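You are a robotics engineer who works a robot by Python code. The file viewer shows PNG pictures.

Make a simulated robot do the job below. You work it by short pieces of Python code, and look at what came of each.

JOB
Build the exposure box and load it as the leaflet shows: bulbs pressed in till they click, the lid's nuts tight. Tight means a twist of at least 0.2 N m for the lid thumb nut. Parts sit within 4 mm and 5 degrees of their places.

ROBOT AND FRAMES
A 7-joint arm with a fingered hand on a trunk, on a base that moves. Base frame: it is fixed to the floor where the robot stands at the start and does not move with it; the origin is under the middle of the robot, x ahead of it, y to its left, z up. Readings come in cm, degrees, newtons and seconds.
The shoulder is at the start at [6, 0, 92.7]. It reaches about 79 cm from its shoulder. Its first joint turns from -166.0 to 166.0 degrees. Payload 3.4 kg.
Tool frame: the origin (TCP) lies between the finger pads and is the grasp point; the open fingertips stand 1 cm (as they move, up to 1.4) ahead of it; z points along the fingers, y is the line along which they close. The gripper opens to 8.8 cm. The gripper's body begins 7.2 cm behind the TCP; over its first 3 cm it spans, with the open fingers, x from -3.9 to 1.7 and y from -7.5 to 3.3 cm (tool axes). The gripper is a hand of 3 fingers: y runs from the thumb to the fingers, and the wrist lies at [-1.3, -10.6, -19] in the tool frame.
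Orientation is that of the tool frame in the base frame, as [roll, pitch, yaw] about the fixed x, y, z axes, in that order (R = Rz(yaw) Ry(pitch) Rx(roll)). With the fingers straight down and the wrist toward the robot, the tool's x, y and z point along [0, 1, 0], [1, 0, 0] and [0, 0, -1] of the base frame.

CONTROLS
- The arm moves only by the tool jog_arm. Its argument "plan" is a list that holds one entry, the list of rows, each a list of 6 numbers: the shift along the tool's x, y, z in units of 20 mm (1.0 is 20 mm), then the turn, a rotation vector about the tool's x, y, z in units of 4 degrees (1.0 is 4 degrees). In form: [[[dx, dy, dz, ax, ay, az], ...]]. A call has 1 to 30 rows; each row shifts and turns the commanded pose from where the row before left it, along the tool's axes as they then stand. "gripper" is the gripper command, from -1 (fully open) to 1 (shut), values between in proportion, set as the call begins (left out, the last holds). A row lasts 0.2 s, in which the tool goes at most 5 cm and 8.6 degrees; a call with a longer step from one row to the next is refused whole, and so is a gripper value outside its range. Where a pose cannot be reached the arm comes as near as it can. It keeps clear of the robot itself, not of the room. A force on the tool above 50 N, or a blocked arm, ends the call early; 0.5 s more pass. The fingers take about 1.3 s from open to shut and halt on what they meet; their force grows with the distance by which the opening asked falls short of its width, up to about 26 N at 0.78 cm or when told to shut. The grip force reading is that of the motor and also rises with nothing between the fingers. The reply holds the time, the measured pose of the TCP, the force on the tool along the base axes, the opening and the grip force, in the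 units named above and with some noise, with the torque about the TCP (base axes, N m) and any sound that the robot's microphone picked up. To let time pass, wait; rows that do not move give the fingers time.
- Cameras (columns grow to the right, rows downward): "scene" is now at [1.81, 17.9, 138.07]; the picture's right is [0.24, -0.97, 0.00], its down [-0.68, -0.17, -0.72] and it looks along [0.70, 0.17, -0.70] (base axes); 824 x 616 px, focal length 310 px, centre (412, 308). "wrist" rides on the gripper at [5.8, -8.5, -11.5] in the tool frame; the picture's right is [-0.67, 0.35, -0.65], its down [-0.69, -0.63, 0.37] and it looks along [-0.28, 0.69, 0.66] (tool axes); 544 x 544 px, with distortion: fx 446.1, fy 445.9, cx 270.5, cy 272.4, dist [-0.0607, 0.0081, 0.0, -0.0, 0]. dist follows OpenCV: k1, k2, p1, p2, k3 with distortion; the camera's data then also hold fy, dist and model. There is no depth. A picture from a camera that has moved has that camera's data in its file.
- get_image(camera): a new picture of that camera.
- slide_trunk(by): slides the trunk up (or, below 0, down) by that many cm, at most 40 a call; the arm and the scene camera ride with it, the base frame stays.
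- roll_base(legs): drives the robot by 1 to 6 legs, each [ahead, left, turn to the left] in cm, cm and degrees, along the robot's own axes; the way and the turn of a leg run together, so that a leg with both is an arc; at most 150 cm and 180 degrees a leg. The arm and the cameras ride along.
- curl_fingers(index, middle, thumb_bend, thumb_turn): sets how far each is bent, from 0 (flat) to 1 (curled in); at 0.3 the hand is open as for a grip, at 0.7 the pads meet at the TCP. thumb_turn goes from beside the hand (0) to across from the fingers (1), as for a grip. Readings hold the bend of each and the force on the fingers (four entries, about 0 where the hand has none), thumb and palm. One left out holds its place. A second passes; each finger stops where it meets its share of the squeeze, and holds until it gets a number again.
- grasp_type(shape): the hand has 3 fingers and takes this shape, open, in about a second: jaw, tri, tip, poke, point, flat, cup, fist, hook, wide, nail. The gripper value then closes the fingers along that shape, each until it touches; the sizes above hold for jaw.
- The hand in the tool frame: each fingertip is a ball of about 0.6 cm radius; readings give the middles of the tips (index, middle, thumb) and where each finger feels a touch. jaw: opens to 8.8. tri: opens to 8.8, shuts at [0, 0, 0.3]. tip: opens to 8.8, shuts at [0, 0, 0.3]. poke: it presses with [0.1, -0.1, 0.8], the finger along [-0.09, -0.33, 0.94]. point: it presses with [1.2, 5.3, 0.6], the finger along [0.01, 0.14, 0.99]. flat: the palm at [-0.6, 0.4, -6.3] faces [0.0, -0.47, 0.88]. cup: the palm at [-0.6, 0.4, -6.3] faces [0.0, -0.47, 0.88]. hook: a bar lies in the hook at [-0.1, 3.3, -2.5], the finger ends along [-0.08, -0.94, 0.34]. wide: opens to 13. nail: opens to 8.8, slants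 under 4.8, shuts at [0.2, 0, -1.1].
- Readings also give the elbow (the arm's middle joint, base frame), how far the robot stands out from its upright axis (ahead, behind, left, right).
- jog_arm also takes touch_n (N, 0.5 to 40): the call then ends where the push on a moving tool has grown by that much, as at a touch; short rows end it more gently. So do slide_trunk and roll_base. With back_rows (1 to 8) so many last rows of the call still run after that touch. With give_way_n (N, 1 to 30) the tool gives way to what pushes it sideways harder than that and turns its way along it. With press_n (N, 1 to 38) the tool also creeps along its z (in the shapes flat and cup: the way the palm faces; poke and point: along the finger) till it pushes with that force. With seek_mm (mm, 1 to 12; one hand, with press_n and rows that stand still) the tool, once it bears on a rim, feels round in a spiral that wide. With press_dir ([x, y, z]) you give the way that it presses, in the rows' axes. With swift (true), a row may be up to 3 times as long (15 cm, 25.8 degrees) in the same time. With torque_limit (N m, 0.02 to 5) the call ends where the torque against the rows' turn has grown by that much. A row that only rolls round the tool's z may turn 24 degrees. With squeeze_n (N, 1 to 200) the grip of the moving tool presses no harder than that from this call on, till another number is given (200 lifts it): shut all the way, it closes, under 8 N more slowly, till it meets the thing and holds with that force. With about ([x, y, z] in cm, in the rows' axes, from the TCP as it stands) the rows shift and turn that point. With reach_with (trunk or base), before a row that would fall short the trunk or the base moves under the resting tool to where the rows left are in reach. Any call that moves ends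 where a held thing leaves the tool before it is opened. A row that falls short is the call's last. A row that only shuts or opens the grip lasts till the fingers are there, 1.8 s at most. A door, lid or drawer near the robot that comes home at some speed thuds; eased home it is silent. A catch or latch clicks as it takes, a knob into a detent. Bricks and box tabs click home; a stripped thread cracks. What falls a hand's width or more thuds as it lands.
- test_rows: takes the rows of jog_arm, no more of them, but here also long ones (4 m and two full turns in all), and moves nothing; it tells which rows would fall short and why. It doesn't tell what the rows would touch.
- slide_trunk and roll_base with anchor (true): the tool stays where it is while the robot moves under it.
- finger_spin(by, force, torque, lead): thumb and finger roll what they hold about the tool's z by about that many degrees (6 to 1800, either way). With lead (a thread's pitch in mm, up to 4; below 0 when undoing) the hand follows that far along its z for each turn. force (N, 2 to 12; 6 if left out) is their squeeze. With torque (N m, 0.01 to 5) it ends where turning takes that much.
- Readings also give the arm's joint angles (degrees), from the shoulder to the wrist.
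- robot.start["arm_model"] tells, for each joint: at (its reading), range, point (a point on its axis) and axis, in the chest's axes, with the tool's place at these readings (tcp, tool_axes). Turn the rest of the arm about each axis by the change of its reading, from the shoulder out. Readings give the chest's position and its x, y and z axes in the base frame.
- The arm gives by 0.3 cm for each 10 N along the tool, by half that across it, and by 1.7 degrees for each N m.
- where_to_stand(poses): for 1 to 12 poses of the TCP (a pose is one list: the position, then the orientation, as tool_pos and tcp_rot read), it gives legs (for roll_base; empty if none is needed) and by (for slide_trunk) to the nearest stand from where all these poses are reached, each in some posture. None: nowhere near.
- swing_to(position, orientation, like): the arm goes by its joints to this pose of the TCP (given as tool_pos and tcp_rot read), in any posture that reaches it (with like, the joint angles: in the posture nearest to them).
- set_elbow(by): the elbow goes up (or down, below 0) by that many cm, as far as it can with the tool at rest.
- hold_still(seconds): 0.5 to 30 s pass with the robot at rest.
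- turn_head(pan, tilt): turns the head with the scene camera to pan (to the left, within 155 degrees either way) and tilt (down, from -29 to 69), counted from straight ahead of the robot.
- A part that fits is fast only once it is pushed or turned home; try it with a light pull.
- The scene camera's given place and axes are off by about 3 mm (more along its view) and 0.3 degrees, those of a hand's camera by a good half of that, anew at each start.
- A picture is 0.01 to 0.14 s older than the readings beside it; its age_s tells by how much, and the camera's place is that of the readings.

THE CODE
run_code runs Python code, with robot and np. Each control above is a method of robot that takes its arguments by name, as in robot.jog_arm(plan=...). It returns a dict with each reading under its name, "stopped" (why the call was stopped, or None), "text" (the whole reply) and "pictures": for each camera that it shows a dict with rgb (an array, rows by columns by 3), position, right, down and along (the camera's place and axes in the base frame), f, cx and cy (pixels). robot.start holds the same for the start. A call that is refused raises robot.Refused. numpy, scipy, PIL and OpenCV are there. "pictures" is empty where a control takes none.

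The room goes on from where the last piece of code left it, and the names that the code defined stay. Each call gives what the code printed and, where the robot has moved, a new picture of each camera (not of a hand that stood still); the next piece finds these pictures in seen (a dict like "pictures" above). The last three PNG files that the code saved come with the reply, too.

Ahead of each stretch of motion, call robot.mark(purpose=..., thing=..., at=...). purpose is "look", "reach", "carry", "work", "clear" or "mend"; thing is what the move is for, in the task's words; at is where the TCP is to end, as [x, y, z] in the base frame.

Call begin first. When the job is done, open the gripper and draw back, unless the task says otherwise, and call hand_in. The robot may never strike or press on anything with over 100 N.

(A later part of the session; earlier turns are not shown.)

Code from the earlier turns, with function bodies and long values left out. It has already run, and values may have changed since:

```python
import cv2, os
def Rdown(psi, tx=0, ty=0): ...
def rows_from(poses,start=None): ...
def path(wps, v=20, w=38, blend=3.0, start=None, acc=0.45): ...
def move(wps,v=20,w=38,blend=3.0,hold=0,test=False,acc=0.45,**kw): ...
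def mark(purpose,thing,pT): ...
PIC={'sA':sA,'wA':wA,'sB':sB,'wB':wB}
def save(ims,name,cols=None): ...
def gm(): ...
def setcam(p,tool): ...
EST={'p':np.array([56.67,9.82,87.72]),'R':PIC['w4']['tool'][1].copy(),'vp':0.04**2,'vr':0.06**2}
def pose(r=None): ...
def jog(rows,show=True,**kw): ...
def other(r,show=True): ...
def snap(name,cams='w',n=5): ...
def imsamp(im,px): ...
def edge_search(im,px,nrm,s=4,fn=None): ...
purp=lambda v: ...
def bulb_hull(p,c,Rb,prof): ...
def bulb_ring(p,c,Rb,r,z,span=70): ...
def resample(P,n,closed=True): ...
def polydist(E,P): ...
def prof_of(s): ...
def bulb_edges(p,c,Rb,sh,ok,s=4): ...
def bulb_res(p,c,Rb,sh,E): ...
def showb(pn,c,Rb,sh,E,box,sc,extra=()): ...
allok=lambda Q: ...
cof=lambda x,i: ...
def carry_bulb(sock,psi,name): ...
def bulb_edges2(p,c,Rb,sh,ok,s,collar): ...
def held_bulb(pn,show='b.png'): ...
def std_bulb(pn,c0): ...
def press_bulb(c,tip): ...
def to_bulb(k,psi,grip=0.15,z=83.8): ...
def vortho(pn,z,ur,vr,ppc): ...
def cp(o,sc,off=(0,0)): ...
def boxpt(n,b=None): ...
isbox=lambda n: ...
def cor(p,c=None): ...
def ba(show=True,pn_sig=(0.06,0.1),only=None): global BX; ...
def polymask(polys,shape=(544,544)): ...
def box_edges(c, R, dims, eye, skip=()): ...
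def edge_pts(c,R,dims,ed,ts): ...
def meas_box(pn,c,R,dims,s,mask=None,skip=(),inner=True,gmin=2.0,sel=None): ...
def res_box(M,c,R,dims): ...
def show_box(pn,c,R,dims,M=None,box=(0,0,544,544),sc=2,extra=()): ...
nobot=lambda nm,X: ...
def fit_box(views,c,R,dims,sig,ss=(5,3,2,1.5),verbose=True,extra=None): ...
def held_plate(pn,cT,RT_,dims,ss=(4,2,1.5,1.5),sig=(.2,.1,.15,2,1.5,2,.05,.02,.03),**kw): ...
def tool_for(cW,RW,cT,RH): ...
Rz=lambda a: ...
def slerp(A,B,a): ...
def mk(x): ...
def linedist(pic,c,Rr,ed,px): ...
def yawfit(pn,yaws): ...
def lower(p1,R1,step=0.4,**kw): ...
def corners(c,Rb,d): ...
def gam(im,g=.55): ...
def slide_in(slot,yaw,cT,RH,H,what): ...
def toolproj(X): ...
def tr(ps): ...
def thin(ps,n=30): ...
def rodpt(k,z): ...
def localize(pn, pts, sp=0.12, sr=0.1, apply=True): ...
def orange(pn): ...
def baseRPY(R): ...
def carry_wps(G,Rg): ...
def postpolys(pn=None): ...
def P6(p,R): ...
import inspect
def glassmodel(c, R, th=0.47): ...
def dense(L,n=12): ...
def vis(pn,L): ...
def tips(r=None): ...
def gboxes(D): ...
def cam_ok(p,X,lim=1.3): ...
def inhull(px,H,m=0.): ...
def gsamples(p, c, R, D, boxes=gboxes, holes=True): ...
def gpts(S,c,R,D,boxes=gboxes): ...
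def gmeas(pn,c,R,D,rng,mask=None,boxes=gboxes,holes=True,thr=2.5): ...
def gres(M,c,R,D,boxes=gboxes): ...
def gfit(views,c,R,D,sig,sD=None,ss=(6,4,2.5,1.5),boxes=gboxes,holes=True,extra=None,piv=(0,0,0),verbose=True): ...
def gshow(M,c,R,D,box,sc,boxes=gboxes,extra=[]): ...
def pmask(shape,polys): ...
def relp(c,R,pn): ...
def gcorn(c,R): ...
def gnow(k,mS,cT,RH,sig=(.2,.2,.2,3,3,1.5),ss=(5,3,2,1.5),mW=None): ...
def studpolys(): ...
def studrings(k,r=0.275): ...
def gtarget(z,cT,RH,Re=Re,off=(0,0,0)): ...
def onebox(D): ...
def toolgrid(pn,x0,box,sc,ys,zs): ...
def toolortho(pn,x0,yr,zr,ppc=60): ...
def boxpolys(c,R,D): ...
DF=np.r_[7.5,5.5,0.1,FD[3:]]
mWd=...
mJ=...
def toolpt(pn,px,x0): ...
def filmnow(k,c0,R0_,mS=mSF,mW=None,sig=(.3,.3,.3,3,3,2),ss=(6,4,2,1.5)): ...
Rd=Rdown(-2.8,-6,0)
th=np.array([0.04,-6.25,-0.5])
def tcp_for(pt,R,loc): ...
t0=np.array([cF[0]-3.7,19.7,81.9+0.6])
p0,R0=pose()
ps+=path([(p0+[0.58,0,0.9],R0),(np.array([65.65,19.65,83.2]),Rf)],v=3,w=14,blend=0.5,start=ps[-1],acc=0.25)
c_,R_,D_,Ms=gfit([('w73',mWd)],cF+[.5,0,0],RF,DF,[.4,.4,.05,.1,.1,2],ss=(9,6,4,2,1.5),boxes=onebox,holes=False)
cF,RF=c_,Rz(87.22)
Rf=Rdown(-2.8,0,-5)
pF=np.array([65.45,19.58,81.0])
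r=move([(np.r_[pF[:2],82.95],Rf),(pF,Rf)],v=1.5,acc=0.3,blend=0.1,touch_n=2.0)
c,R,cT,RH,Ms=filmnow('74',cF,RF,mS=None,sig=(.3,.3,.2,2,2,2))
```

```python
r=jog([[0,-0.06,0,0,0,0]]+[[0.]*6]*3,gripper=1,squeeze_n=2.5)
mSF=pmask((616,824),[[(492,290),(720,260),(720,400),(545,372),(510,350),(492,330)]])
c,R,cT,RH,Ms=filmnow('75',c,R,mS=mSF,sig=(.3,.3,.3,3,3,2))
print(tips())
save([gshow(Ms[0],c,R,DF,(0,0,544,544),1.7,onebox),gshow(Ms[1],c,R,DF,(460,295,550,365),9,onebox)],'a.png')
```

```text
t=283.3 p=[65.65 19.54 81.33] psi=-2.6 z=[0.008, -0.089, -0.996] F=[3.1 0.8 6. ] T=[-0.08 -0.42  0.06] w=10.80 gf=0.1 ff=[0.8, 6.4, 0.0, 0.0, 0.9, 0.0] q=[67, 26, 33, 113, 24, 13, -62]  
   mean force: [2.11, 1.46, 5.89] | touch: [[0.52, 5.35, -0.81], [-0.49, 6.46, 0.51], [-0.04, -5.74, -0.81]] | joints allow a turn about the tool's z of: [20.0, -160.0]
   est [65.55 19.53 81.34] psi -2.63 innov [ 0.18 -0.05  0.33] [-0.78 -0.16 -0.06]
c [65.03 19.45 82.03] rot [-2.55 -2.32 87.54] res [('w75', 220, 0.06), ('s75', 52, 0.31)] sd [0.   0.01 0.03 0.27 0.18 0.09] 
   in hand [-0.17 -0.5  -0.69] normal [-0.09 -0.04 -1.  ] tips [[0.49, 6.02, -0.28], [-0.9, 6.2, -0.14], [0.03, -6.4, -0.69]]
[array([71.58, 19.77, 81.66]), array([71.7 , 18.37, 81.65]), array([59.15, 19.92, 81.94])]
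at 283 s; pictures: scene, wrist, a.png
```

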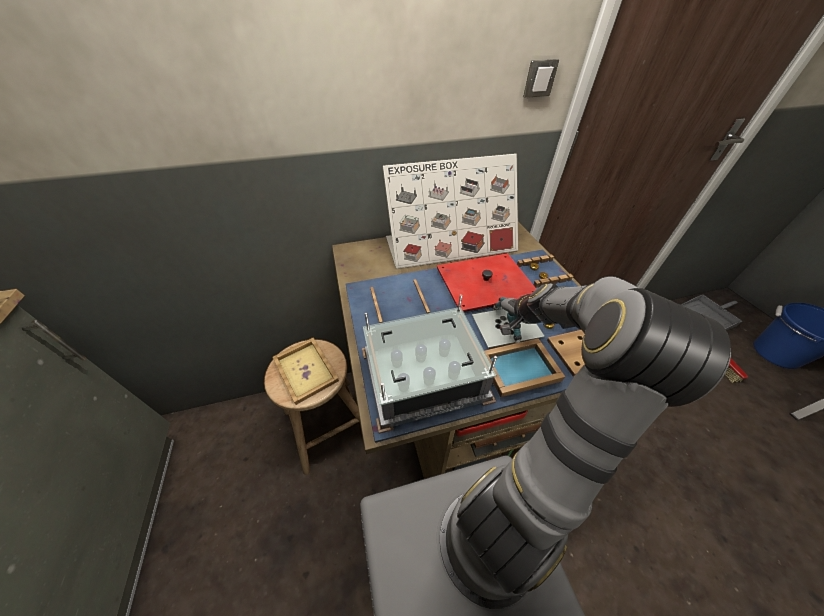

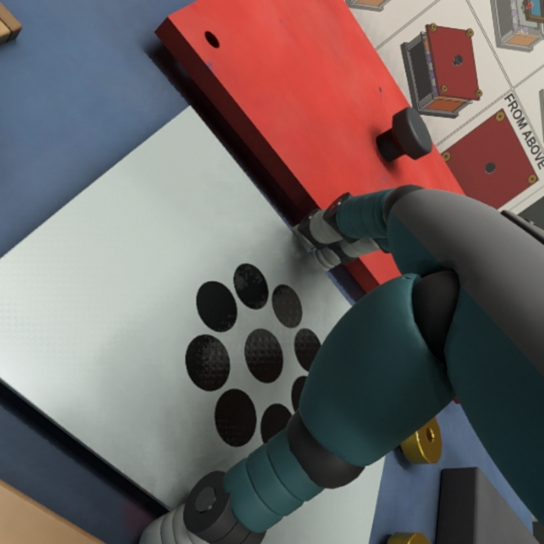

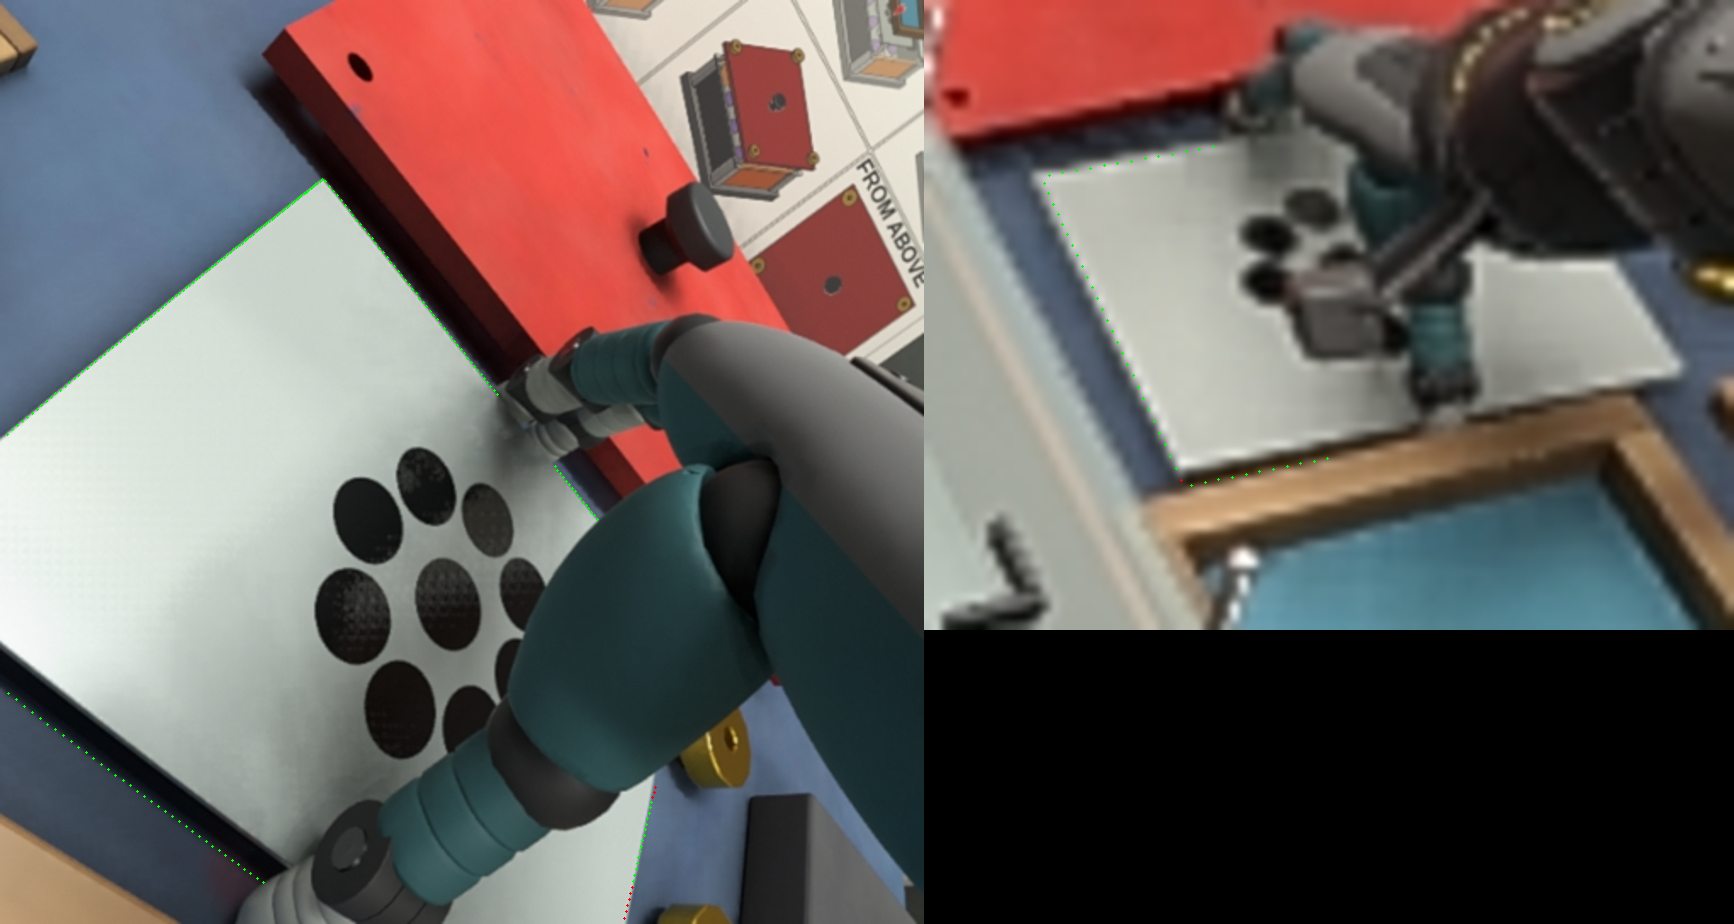

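```python
src=inspect.getsource(gmeas).replace("g=np.where((S[:,0]==0)[:,None],np.linalg.norm(G,axis=2)/1.73,G.mean(2))","g=np.where((S[:,0]==0)[:,None],np.linalg.norm(G,axis=2)/1.73 if GP['w'] is None else -(G@np.array(GP['w'])),G.mean(2))")
GP={'w':np.ones(3)/3}
GMSRC=src;exec(src)
for k in('73','74','75'):
    c,R,D,Ms=gfit([('w'+k,mWd)],(65.3,19.5,81.92),RF,DF,(.3,.3,.3,3,3,2),ss=(9,6,4,2,1.5),boxes=onebox,holes=False)
    cT,RH=relp(c,R,'w'+k);print('   in hand',cT,'normal',RH[:,2],'world n',R[:,2])
save([gshow(Ms[0],c,R,DF,(0,0,544,544),1.7,onebox)],'a.png')
```

```text
c [65.19 19.52 81.94] rot [ 0.01  0.09 87.19] res [('w73', 212, 0.04)] sd [0.01 0.01 0.03 0.25 0.21 0.12] 
   in hand [-0.09 -0.46  1.3 ] normal [-0.09  0.   -1.  ] world n [0. 0. 1.]
c [65.5  19.49 81.9 ] rot [ 0.11  0.05 87.18] res [('w74', 231, 0.04)] sd [0.   0.01 0.02 0.22 0.18 0.09] 
   in hand [-0.17  0.02 -0.88] normal [-0.09  0.   -1.  ] world n [ 0. -0.  1.]
c [65.38 19.43 82.03] rot [-0.26 -0.37 87.67] res [('w75', 226, 0.05)] sd [0.   0.01 0.02 0.22 0.18 0.09] 
   in hand [-0.17 -0.15 -0.68] normal [-0.09  0.01 -1.  ] world n [-0.01 -0.    1.  ]
at 283 s; pictures: a.png
```

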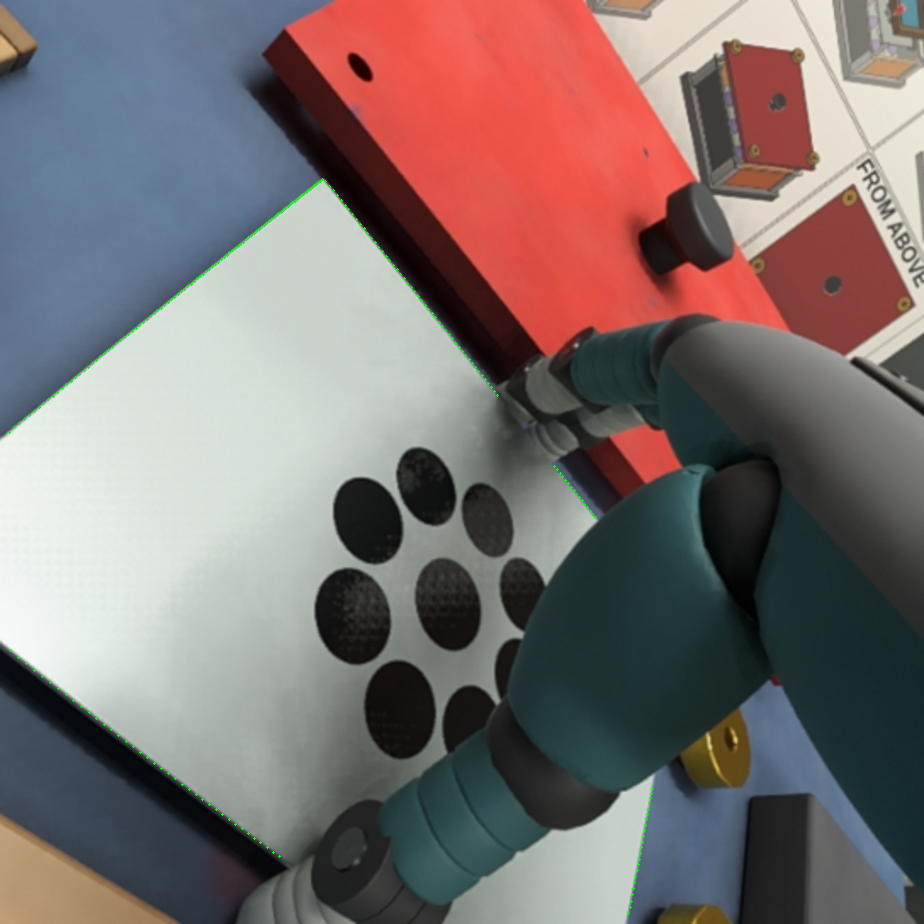

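```python
r=jog([[0,0.05,-0.14,0,0,0]]+[[0.]*6]*3)
c,R,cT,RH,Ms=filmnow('76',c,R,mS=mSF,sig=(.3,.3,.3,3,3,2))
print(tips(),R[:,2])
```

```text
t=284.2 p=[65.7  19.5  81.62] psi=-2.7 z=[0.008, -0.089, -0.996] F=[3.8 0.7 5.7] T=[-0.03 -0.38  0.05] w=10.65 gf=0.1 ff=[0.2, 5.7, 0.0, 0.1, 0.3, 0.0] q=[67, 26, 33, 113, 24, 13, -62]  
   mean force: [3.44, 1.49, 5.72] | touch: [-, [-0.61, 6.28, 0.61], -] | joints allow a turn about the tool's z of: [20.0, -160.0]
   est [65.68 19.54 81.6 ] psi -2.66 innov [ 0.07 -0.03 -0.05] [0.09 0.04 0.06]
c [65.51 19.43 82.06] rot [-0.18  0.04 87.75] res [('w76', 224, 0.06), ('s76', 52, 0.29)] sd [0.   0.01 0.02 0.22 0.18 0.09] 
   in hand [-0.16 -0.16 -0.45] normal [-0.09  0.01 -1.  ] tips [[0.5, 5.89, -0.31], [-0.88, 5.89, 0.01], [0.03, -6.4, -0.69]]
[array([71.58, 19.79, 81.94]), array([71.52, 18.39, 81.74]), array([59.28, 19.93, 82.2 ])] [-0.  0.  1.]
at 284 s; pictures: scene, wrist
```

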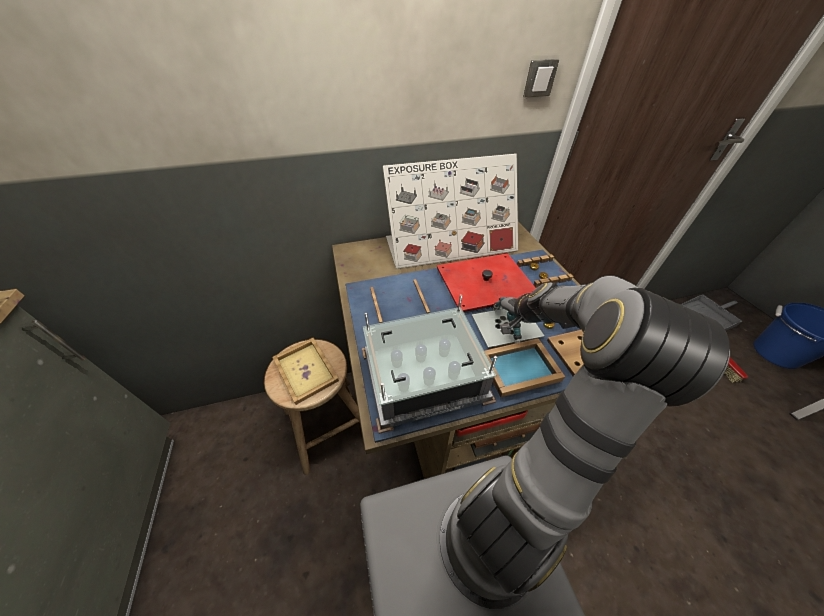

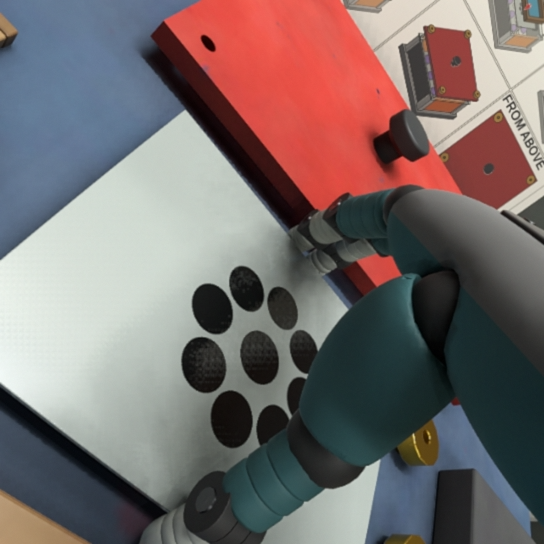

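```python
r=jog([[0.]*6]*3,gripper=-0.745)
EST.update(p=(EST['p']+np.array([65.46,19.58,81.29]))/2 if np.linalg.norm(EST['p']-[65.46,19.58,81.29])<0.25 else EST['p'])
c,R,cT,RH,Ms=filmnow('77',np.r_[c[:2],81.92],R,mS=mSF,sig=(.3,.3,.3,3,3,2))
print(tips(),R[:,2])
```

```text
t=286.5 p=[65.75 19.47 81.57] psi=-2.7 z=[0.015, -0.091, -0.996] F=[-0.2 -0.  -0.1] T=[-0.   -0.01 -0.03] w=11.35 gf=0.1 ff=[0.0, 0.1, 0.0, 0.1, 0.1, 0.0] q=[68, 26, 34, 113, 24, 13, -62]  
   mean force: [0.08, -0.1, 0.16] | joints allow a turn about the tool's z of: [20.0, -150.0]
   est [65.68 19.52 81.61] psi -2.66 innov [ 0.01 -0.06  0.03] [-0.33 -0.09  0.02]
c [65.58 19.42 82.  ] rot [ 0.08  0.18 87.51] res [('w77', 229, 0.06), ('s77', 52, 0.23)] sd [0.   0.01 0.02 0.2  0.17 0.09] 
   in hand [-0.14 -0.09 -0.38] normal [-0.09  0.02 -1.  ] tips [[0.57, 6.22, -0.6], [-0.91, 6.37, -0.36], [0.04, -6.39, -0.63]]
[array([71.91, 19.85, 82.25]), array([72.  , 18.35, 82.14]), array([59.29, 19.91, 82.13])] [0. 0. 1.]
at 287 s; pictures: scene, wrist
```

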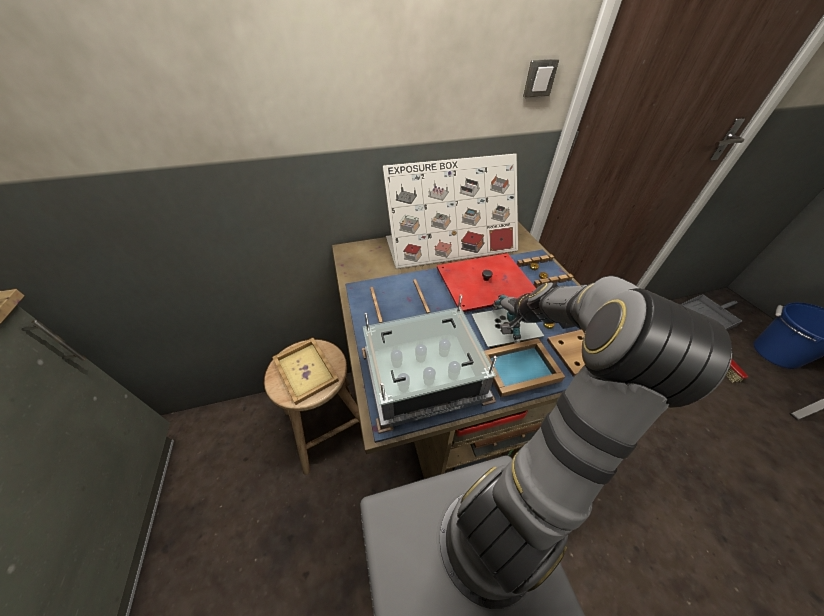

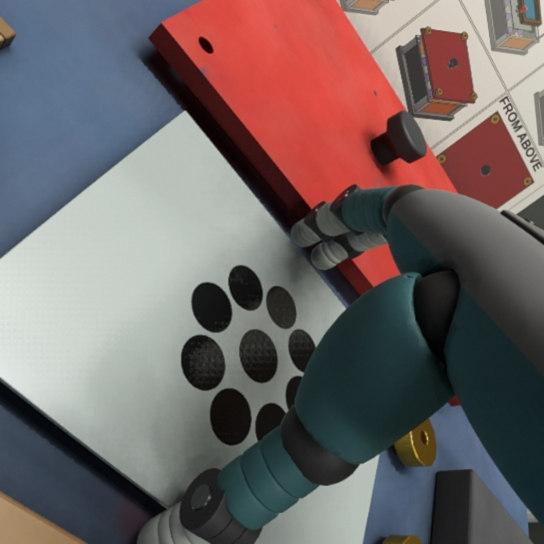

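```python
Rw=Rz(87.5);Rf=Rdown(-2.5,-0.4,-5);p0,R0=pose()
pF=c-Rf@np.array([-0.12,0.0,-0.64]);print(pF,p0,(Rf.T@Rw)[:,2])
r=jog(rows_from([((p0+pF)/2,slerp(R0,Rf,.5)),(pF,Rf)])+[[0.]*6])
r=jog([[0.]*6]*4,gripper=1,squeeze_n=2.5)
c,R,cT,RH,Ms=filmnow('78',c,R,mS=mSF,sig=(.3,.3,.3,3,3,2))
print(tips(),R[:,2])
```

```text
[65.59 19.48 81.35] [65.68 19.52 81.61] [-0.09  0.01 -1.  ]
t=287.7 p=[65.39 19.5  80.92] psi=-2.7 z=[-0.009, -0.083, -0.996] F=[0.  0.5 1.6] T=[-0.01 -0.06  0.01] w=11.49 gf=0.0 ff=[0.3, 0.9, 0.1, 0.0, 0.2, 0.1] q=[66, 26, 32, 113, 23, 14, -61]  
   touch: [-, [-0.58, 6.68, 0.12], -] | joints allow a turn about the tool's z of: [20.0, -160.0]
   est [65.38 19.51 81.02] psi -2.70 innov [-0.21  0.03 -0.32] [0.66 0.22 0.14]
t=289.2 p=[65.51 19.48 81.45] psi=-2.6 z=[0.005, -0.087, -0.996] F=[2.4 0.7 9. ] T=[-0.06 -0.54  0.1 ] w=10.95 gf=0.0 ff=[0.1, 7.8, 0.1, 0.1, 0.1, 0.0] q=[67, 26, 33, 113, 24, 13, -62]  
   mean force: [0.87, 0.67, 5.14] | touch: [-, [-0.58, 6.52, 0.48], -] | joints allow a turn about the tool's z of: [20.0, -160.0]
   est [65.56 19.51 81.43] psi -2.52 innov [ 0.18 -0.    0.4 ] [-0.76 -0.26 -0.11]
c [65.54 19.43 81.99] rot [-0.1   0.07 87.6 ] res [('w78', 228, 0.06), ('s78', 52, 0.23)] sd [0.   0.01 0.02 0.2  0.17 0.09] 
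   in hand [-0.13 -0.02 -0.56] normal [-0.09  0.01 -1.  ] tips [[0.57, 6.22, -0.6], [-0.89, 6.08, -0.09], [-0.05, -6.3, -0.66]]
[array([71.8 , 19.86, 82.03]), array([71.6 , 18.37, 81.65]), array([59.26, 19.8 , 82.03])] [-0.  0.  1.]
at 290 s; pictures: scene, wrist
```

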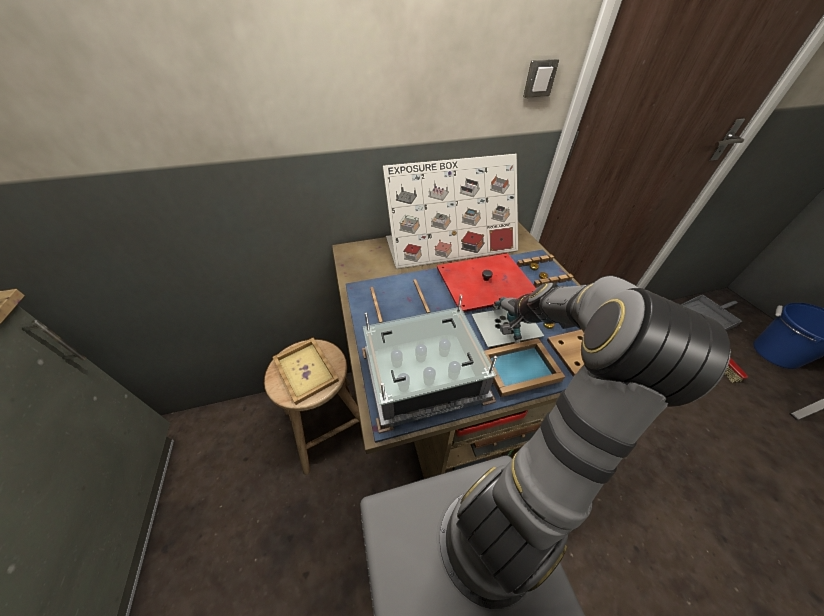

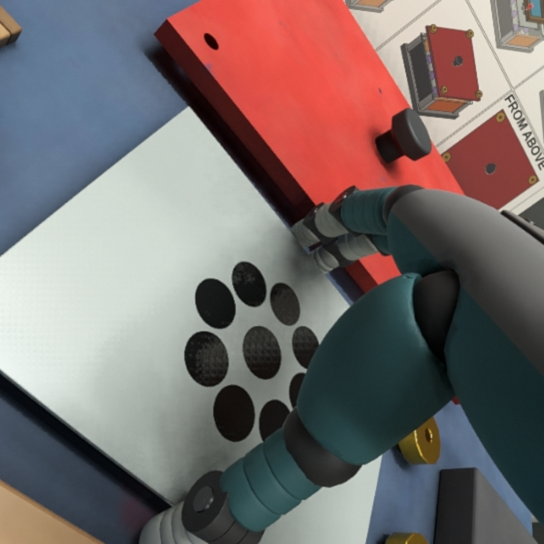

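```python
pc=np.array([65.38,19.51,81.02]);Rc=Rdown(-2.7,0.3,-4.85)
EST.update(p=pc.copy(),R=Rc.copy(),vp=0.04**2,vr=0.1**2)
pF=np.array([65.55,19.5,81.33]);Rf=Rdown(-2.5,-0.4,-5)
r=jog(rows_from([((pc+pF)/2,slerp(Rc,Rf,.5)),(pF,Rf)])+[[0.]*6]*2,gripper=-0.745)
c,R,cT,RH,Ms=filmnow('79',c,R,mS=mSF,sig=(.3,.3,.3,3,3,2))
print(tips(),R[:,2])
```

```text
t=291.4 p=[65.53 19.51 81.36] psi=-2.5 z=[-0.002, -0.085, -0.996] F=[-0.5 -0.3 -0.1] T=[-0.02 -0.01  0.02] w=11.27 gf=0.0 ff=[0.0, 0.0, 0.0, 0.1, 0.0, 0.1] q=[66, 26, 32, 113, 23, 14, -61]  
   mean force: [0.22, -0.07, 0.35] | joints allow a turn about the tool's z of: [20.0, -160.0]
   est [65.54 19.5  81.33] psi -2.49 innov [-0.03 -0.01  0.  ] [ 0.35  0.1  -0.05]
c [65.61 19.45 81.98] rot [-0.28 -0.03 87.8 ] res [('w79', 229, 0.06), ('s79', 53, 0.19)] sd [0.   0.01 0.02 0.2  0.17 0.09] 
   in hand [-0.1   0.07 -0.64] normal [-0.08 -0.   -1.  ] tips [[0.57, 6.22, -0.6], [-0.9, 6.55, -0.46], [-0.03, -6.21, -0.61]]
[array([71.78, 19.84, 81.9 ]), array([72.04, 18.35, 81.89]), array([59.33, 19.79, 81.92])] [-0.  0.  1.]
at 291 s; pictures: scene, wrist
```

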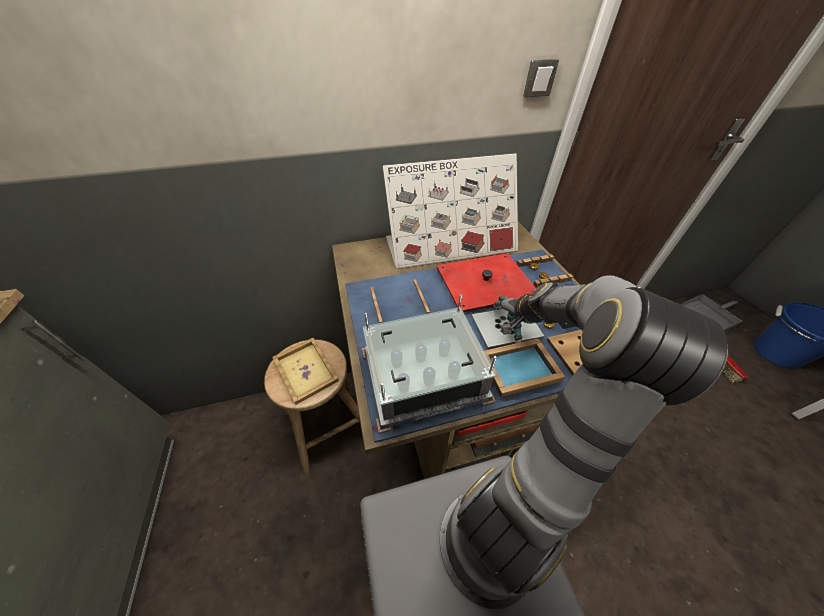

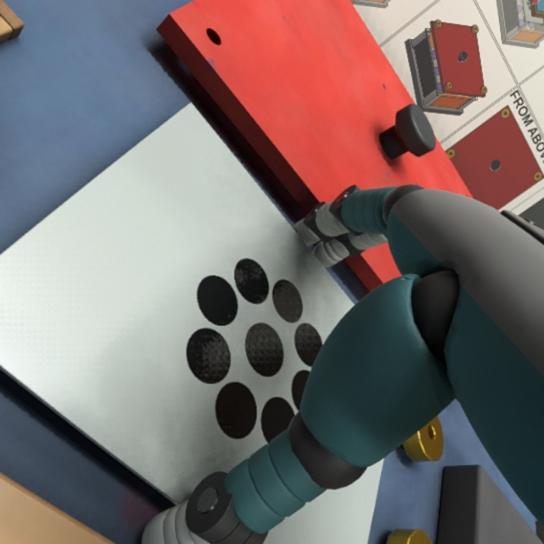

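```python
r=jog([[0,0,-0.045,0,0,0]]+[[0.]*6]*1)
r=jog([[0.]*6]*4,gripper=1,squeeze_n=2.5)
c,R,cT,RH,Ms=filmnow('80',c,R,mS=mSF,sig=(.3,.3,.3,3,3,2))
print(tips(),R[:,2])
```

```text
t=292.0 p=[65.54 19.55 81.5 ] psi=-2.5 z=[-0.002, -0.085, -0.996] F=[-0.4  0.4  1. ] T=[-0.01 -0.04  0.  ] w=11.35 gf=0.0 ff=[0.0, 0.1, 0.0, 0.1, 0.0, 0.1] q=[66, 25, 32, 113, 23, 14, -61]  
   joints allow a turn about the tool's z of: [20.0, -160.0]
   est [65.54 19.52 81.42] psi -2.51 innov [-0.    0.07  0.01] [0.09 0.06 0.04]
t=293.4 p=[65.55 19.56 81.55] psi=-2.5 z=[-0.002, -0.085, -0.996] F=[0.3 0.5 0.3] T=[ 0.03 -0.01 -0.03] w=10.82 gf=2.3 ff=[1.9, 0.8, 0.0, 0.1, 2.2, 0.1] q=[66, 25, 32, 113, 23, 14, -61]  
   mean force: [0.02, 0.11, 0.64] | touch: [[0.56, 5.5, -0.63], [-0.97, 5.46, -0.28], [-0.01, -5.51, -0.56]] | joints allow a turn about the tool's z of: [20.0, -160.0]
   est [65.54 19.53 81.43] psi -2.51 innov [0.01 0.05 0.06] [0.04 0.04 0.02]
c [65.51 19.38 81.94] rot [-0.26  0.02 87.83] res [('w80', 228, 0.06), ('s80', 52, 0.26)] sd [0.   0.01 0.02 0.21 0.18 0.09] 
   in hand [-0.2  -0.02 -0.49] normal [-0.08 -0.   -1.  ] tips [[0.51, 6.06, -0.44], [-0.92, 5.96, -0.19], [0.08, -6.12, -0.48]]
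[array([71.62, 19.81, 81.84]), array([71.46, 18.37, 81.72]), array([59.43, 19.92, 81.89])] [-0.  0.  1.]
at 293 s; pictures: scene, wrist
```

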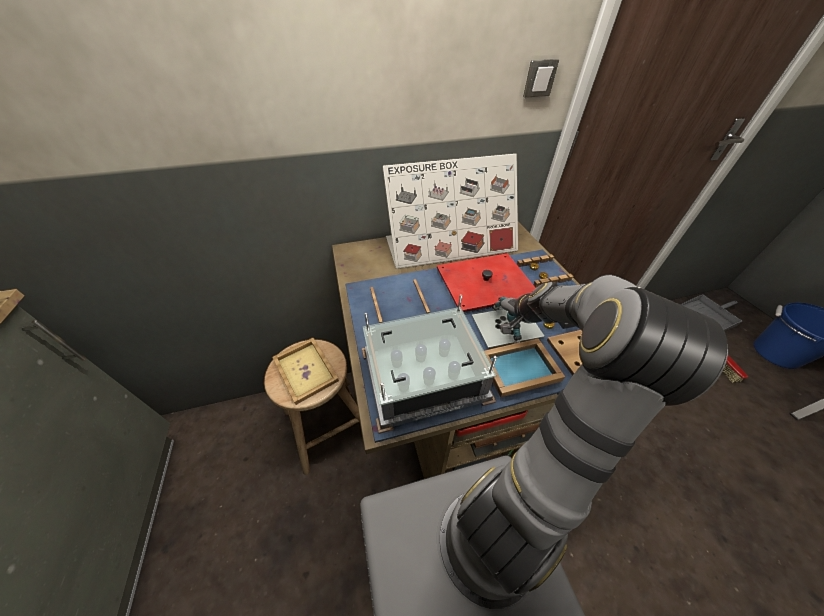

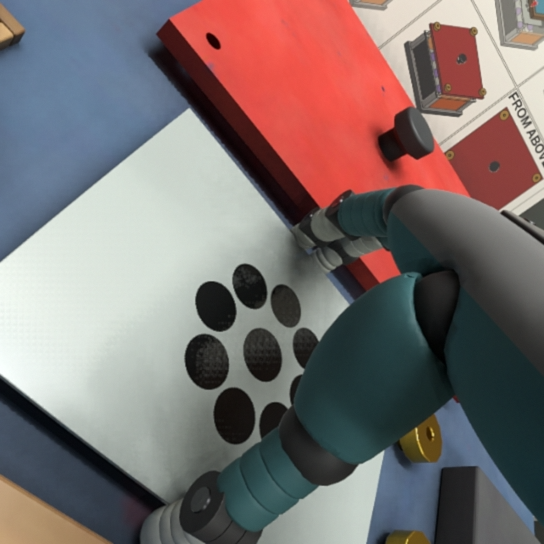

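```python
c70,R70,D,Ms=gfit([('w70',mJ)],(65.3,19.5,81.92),RF,DF,(.5,.5,.05,.1,.1,2),ss=(12,8,4,2,1.5),boxes=onebox,holes=False)
for k in('67','68','69','80'):
    p,Rt=PIC['w'+k]['tool']
    c_,R_,D,Ms=gfit([('w'+k,mWd)],p+Rt@np.array([0,0,-.48]),Rz(87.4),DF,(.3,.3,.3,3,3,2),ss=(9,6,4,2,1.5),boxes=onebox,holes=False,verbose=False)
    a,Rh=relp(c_,R_,'w'+k);n=Rh[:,2];zt=lambda x,y:a[2]-(n[0]*(x-a[0])+n[1]*(y-a[1]))/n[2]
    print(k,a,n,'top at idx,mid,thumb %.2f %.2f %.2f'%(zt(.5,5.5),zt(-.92,5.5),zt(0,-5.5)))
ims=[]
for k in('67','68','69','80'):
    im=PIC['w'+k]['rgb'];g=(255*(im/255.)**0.7).astype(np.uint8)
    ims.append(cv2.resize(g[200:280,280:360],None,fx=6,fy=6,interpolation=cv2.INTER_CUBIC))
for k in('67','68','69','80'):
    im=PIC['w'+k]['rgb'];g=(255*(im/255.)**0.7).astype(np.uint8)
    ims.append(cv2.resize(g[464:544,135:215],None,fx=6,fy=6,interpolation=cv2.INTER_CUBIC))
save(ims,'a.png',4)
```

```text
c [65.22 19.56 81.84] rot [ 0.02  0.01 87.34] res [('w70', 193, 0.06)] sd [0.01 0.01 0.01 0.09 0.08 0.12] 
67 [ 0.02 -0.03 -0.52] [ 0.  0. -1.] top at idx,mid,thumb -0.51 -0.51 -0.53
68 [ 0.   -0.05 -0.46] [ 0.03 -0.01 -1.  ] top at idx,mid,thumb -0.47 -0.52 -0.43
69 [ 0.01 -0.06 -0.44] [ 0.05 -0.01 -1.  ] top at idx,mid,thumb -0.45 -0.52 -0.41
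80 [-0.2  -0.03 -0.51] [-0.09  0.   -1.  ] top at idx,mid,thumb -0.55 -0.43 -0.54
at 293 s; pictures: a.png
```

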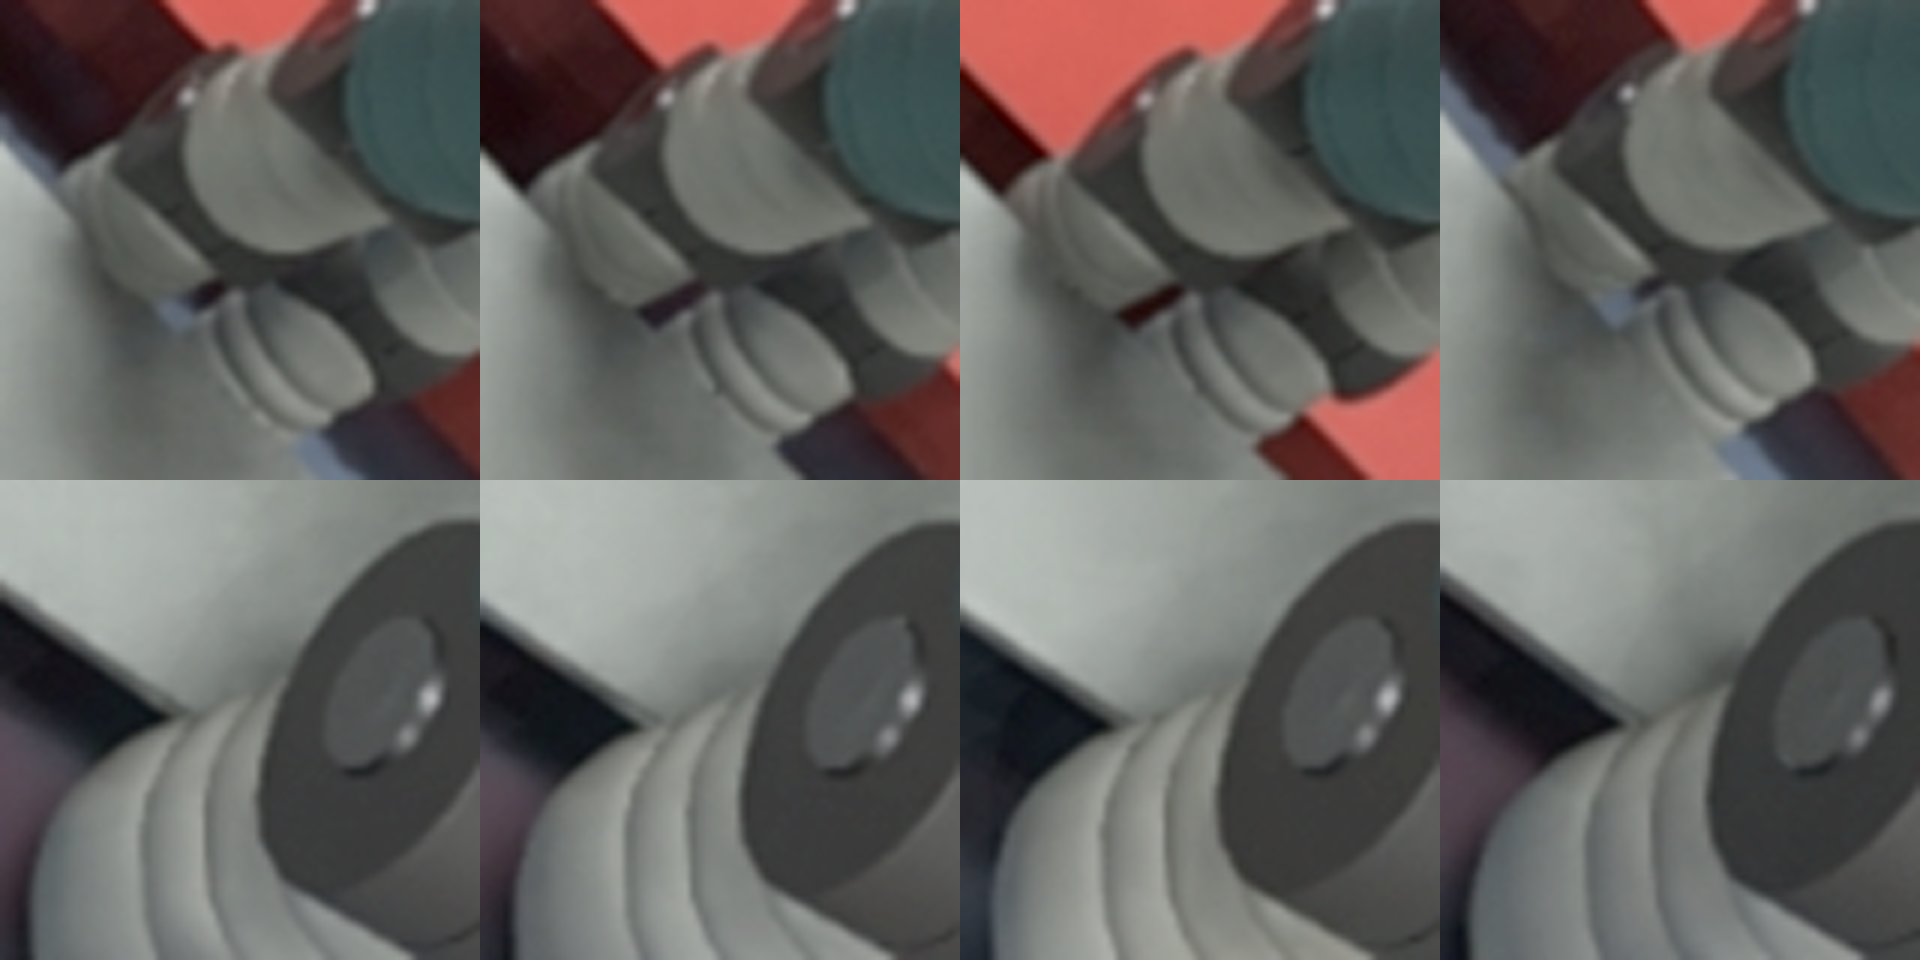

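```python
def depths(a,Rh):
    n=Rh[:,2];zt=lambda x,y:a[2]-(n[0]*(x-a[0])+n[1]*(y-a[1]))/n[2];print('   top at idx,mid,thumb %.2f %.2f %.2f'%(zt(.5,5.5),zt(-.92,5.5),zt(0,-5.5)))
row=np.array([0,0,0.19/2,-0.45/4,-3.6/4,0])
r=jog([list(row/2)]*2+[[0.]*6]*2)
c,R,cT,RH,Ms=filmnow('81',c,R,mS=mSF,sig=(.3,.3,.3,3,3,2));depths(cT,RH)
print(tips(),R[:,2])
```

```text
t=294.2 p=[65.54 19.52 81.45] psi=-2.5 z=[0.009, -0.148, -0.989] F=[0.2 0.  3.5] T=[ 0.02  0.08 -0.02] w=10.82 gf=2.1 ff=[2.4, 0.9, 0.0, 0.0, 3.5, 0.0] q=[65, 24, 32, 115, 22, 9, -61]  
   mean force: [0.56, -0.39, 2.71] | touch: [[0.58, 5.52, -0.72], [-0.89, 5.47, -0.24], [0.02, -5.48, -0.78]] | joints allow a turn about the tool's z of: [20.0, -170.0]
   est [65.55 19.52 81.27] psi -2.47 innov [0.03 0.02 0.12] [-0.28 -0.07  0.07]
c [65.54 19.39 81.88] rot [ 0.14  0.08 87.91] res [('w81', 229, 0.06), ('s81', 53, 0.19)] sd [0.   0.01 0.02 0.2  0.16 0.08] 
   in hand [-0.21  0.   -0.58] normal [-0.15  0.01 -0.99] tips [[0.51, 6.06, -0.44], [-0.92, 5.96, -0.19], [0.08, -6.12, -0.48]]
   top at idx,mid,thumb -0.61 -0.40 -0.69
[array([71.62, 19.83, 81.7 ]), array([71.46, 18.38, 81.66]), array([59.43, 19.93, 81.66])] [ 0. -0.  1.]
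at 294 s; pictures: scene, wrist
```

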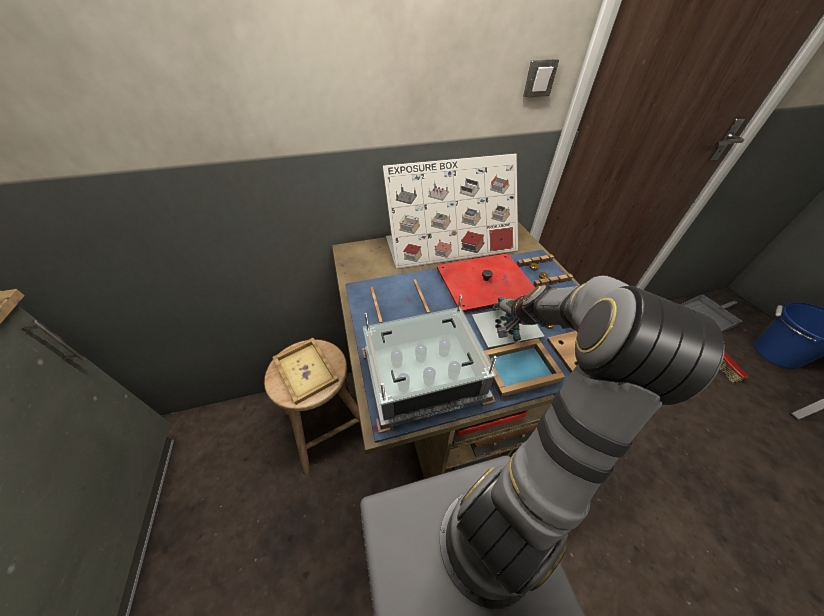

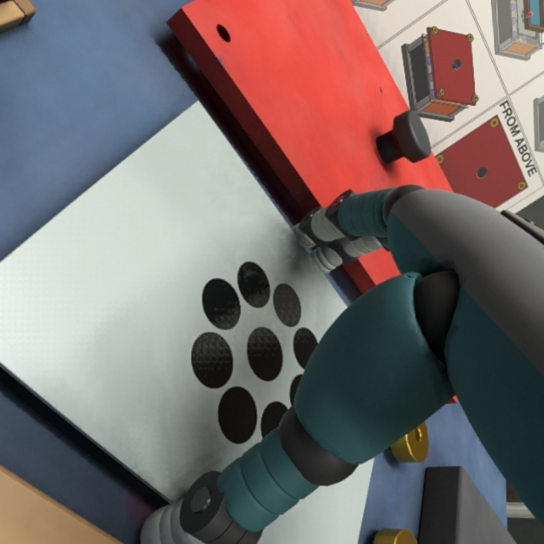

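```python
r=jog([[0,0,0.055,0,0,0]]+[[0.]*6]*2)
c,R,cT,RH,Ms=filmnow('82',c,R,mS=mSF,sig=(.3,.3,.3,3,3,2));depths(cT,RH)
if r['finger forces'][4]>1.5 and sum(r['finger forces'][:2])<6:
    mark('carry','film',(57.6,44,90.8))
    p0,R0=pose();r=jog(rows_from([(p0+[0,0,z],R0) for z in(0.25,0.8,1.3)]))
    p,Rt=pose();c,R,cT,RH,Ms=filmnow('83',p+Rt@cT,Rt@RH,mS=mSF,sig=(.3,.3,.3,3,3,2));depths(cT,RH)
```

```text
t=294.9 p=[65.57 19.51 81.27] psi=-2.6 z=[0.009, -0.15, -0.989] F=[-1.8  0.1  4.2] T=[0.03 0.04 0.  ] w=10.82 gf=2.5 ff=[2.3, 0.7, 0.1, 0.1, 4.5, 0.0] q=[64, 24, 31, 115, 22, 9, -61]  
   mean force: [-0.72, -0.97, 3.77] | touch: [[0.54, 5.52, -0.7], [-0.84, 5.51, -0.31], [0.0, -5.58, -0.84]] | joints allow a turn about the tool's z of: [20.0, -170.0]
   est [65.56 19.51 81.18] psi -2.48 innov [0.05 0.04 0.1 ] [-0.2  -0.12  0.11]
c [65.53 19.35 81.83] rot [ 0.08  0.01 87.94] res [('w82', 229, 0.05), ('s82', 52, 0.23)] sd [0.   0.02 0.02 0.2  0.16 0.08] 
   in hand [-0.25 -0.01 -0.62] normal [-0.15  0.01 -0.99] tips [[0.51, 6.06, -0.44], [-0.92, 5.96, -0.19], [0.08, -6.12, -0.48]]
   top at idx,mid,thumb -0.66 -0.44 -0.73
t=296.0 p=[65.43 19.56 82.44] psi=-2.5 z=[0.009, -0.148, -0.989] F=[-0.5 -0.2  0. ] T=[ 0.   -0.02  0.01] w=10.75 gf=2.2 ff=[1.5, 0.8, 0.1, 0.0, 2.1, 0.1] q=[64, 22, 31, 115, 23, 11, -60]  
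   touch: [[0.59, 5.32, -0.52], [-0.88, 5.53, -0.26], [-0.04, -5.57, -0.5]] | joints allow a turn about the tool's z of: [10.0, -160.0]
   est [65.54 19.51 82.47] psi -2.49 innov [-0.1   0.02 -0.04] [-0.16  0.    0.07]
c [65.49 19.38 82.88] rot [-4.56  3.6  87.81] res [('w83', 222, 0.06), ('s83', 50, 0.37)] sd [0.   0.01 0.02 0.23 0.19 0.09] 
   in hand [-0.2  -0.04 -0.39] normal [-0.06 -0.   -1.  ] tips [[0.51, 5.87, -0.37], [-0.92, 5.96, -0.19], [0.06, -6.14, -0.42]]
   top at idx,mid,thumb -0.43 -0.34 -0.40
at 296 s; pictures: scene, wrist
```

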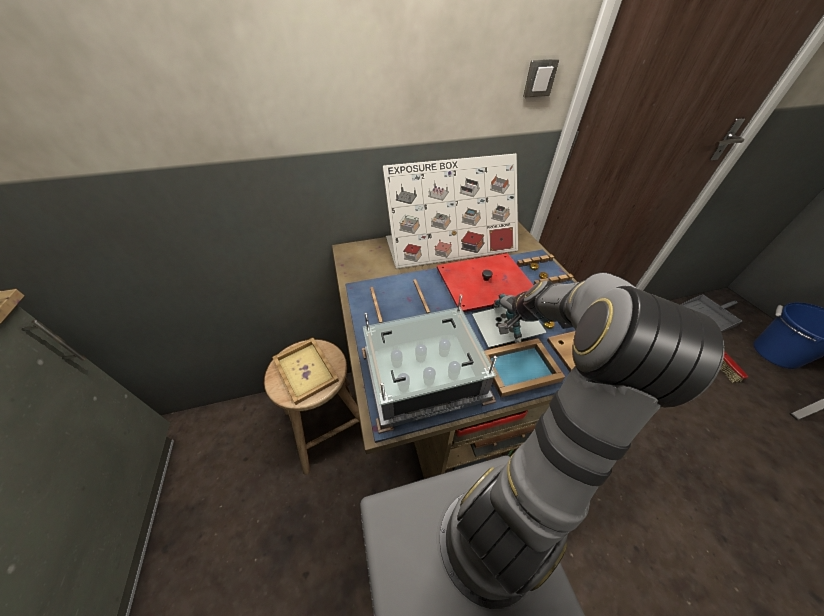

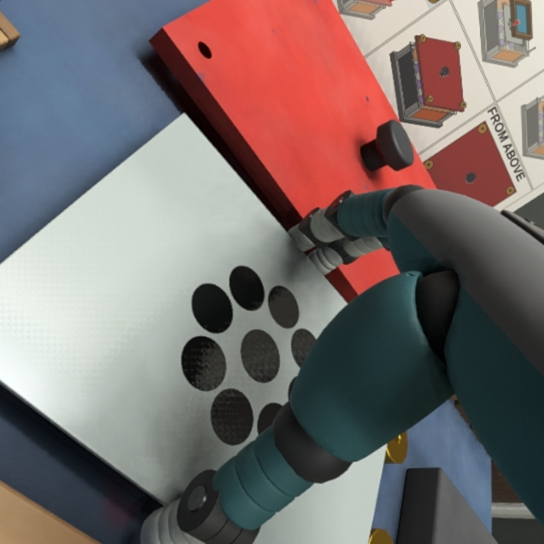

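```python
r=other(robot.hold_still(seconds=1.0))
p,Rt=pose();c,R,cT,RH,Ms=filmnow('84',p+Rt@cT,Rt@RH,mS=None,sig=(.3,.3,.3,3,3,2));depths(cT,RH)
```

```text
t=297.0 p=[65.42 19.56 82.44] psi=-2.5 z=[0.009, -0.148, -0.989] F=[-0.4 -1.2  0.2] T=[-0.02  0.01  0.02] w=10.75 gf=2.1 ff=[1.4, 0.7, 0.0, 0.0, 2.0, 0.1] q=[64, 22, 31, 115, 23, 11, -60]  
   mean force: [0.06, 0.11, -0.76] | touch: [[0.51, 5.44, -0.47], [-0.9, 5.52, -0.22], [0.01, -5.49, -0.58]]
c [65.48 19.38 82.89] rot [-4.29  3.53 87.84] res [('w84', 222, 0.04)] sd [0.01 0.01 0.02 0.24 0.2  0.1 ] 
   in hand [-0.2  -0.05 -0.4 ] normal [-0.06  0.   -1.  ] tips [[0.51, 5.87, -0.37], [-0.92, 5.96, -0.19], [0.06, -6.14, -0.42]]
   top at idx,mid,thumb -0.43 -0.34 -0.42
at 297 s; pictures: scene, wrist
```

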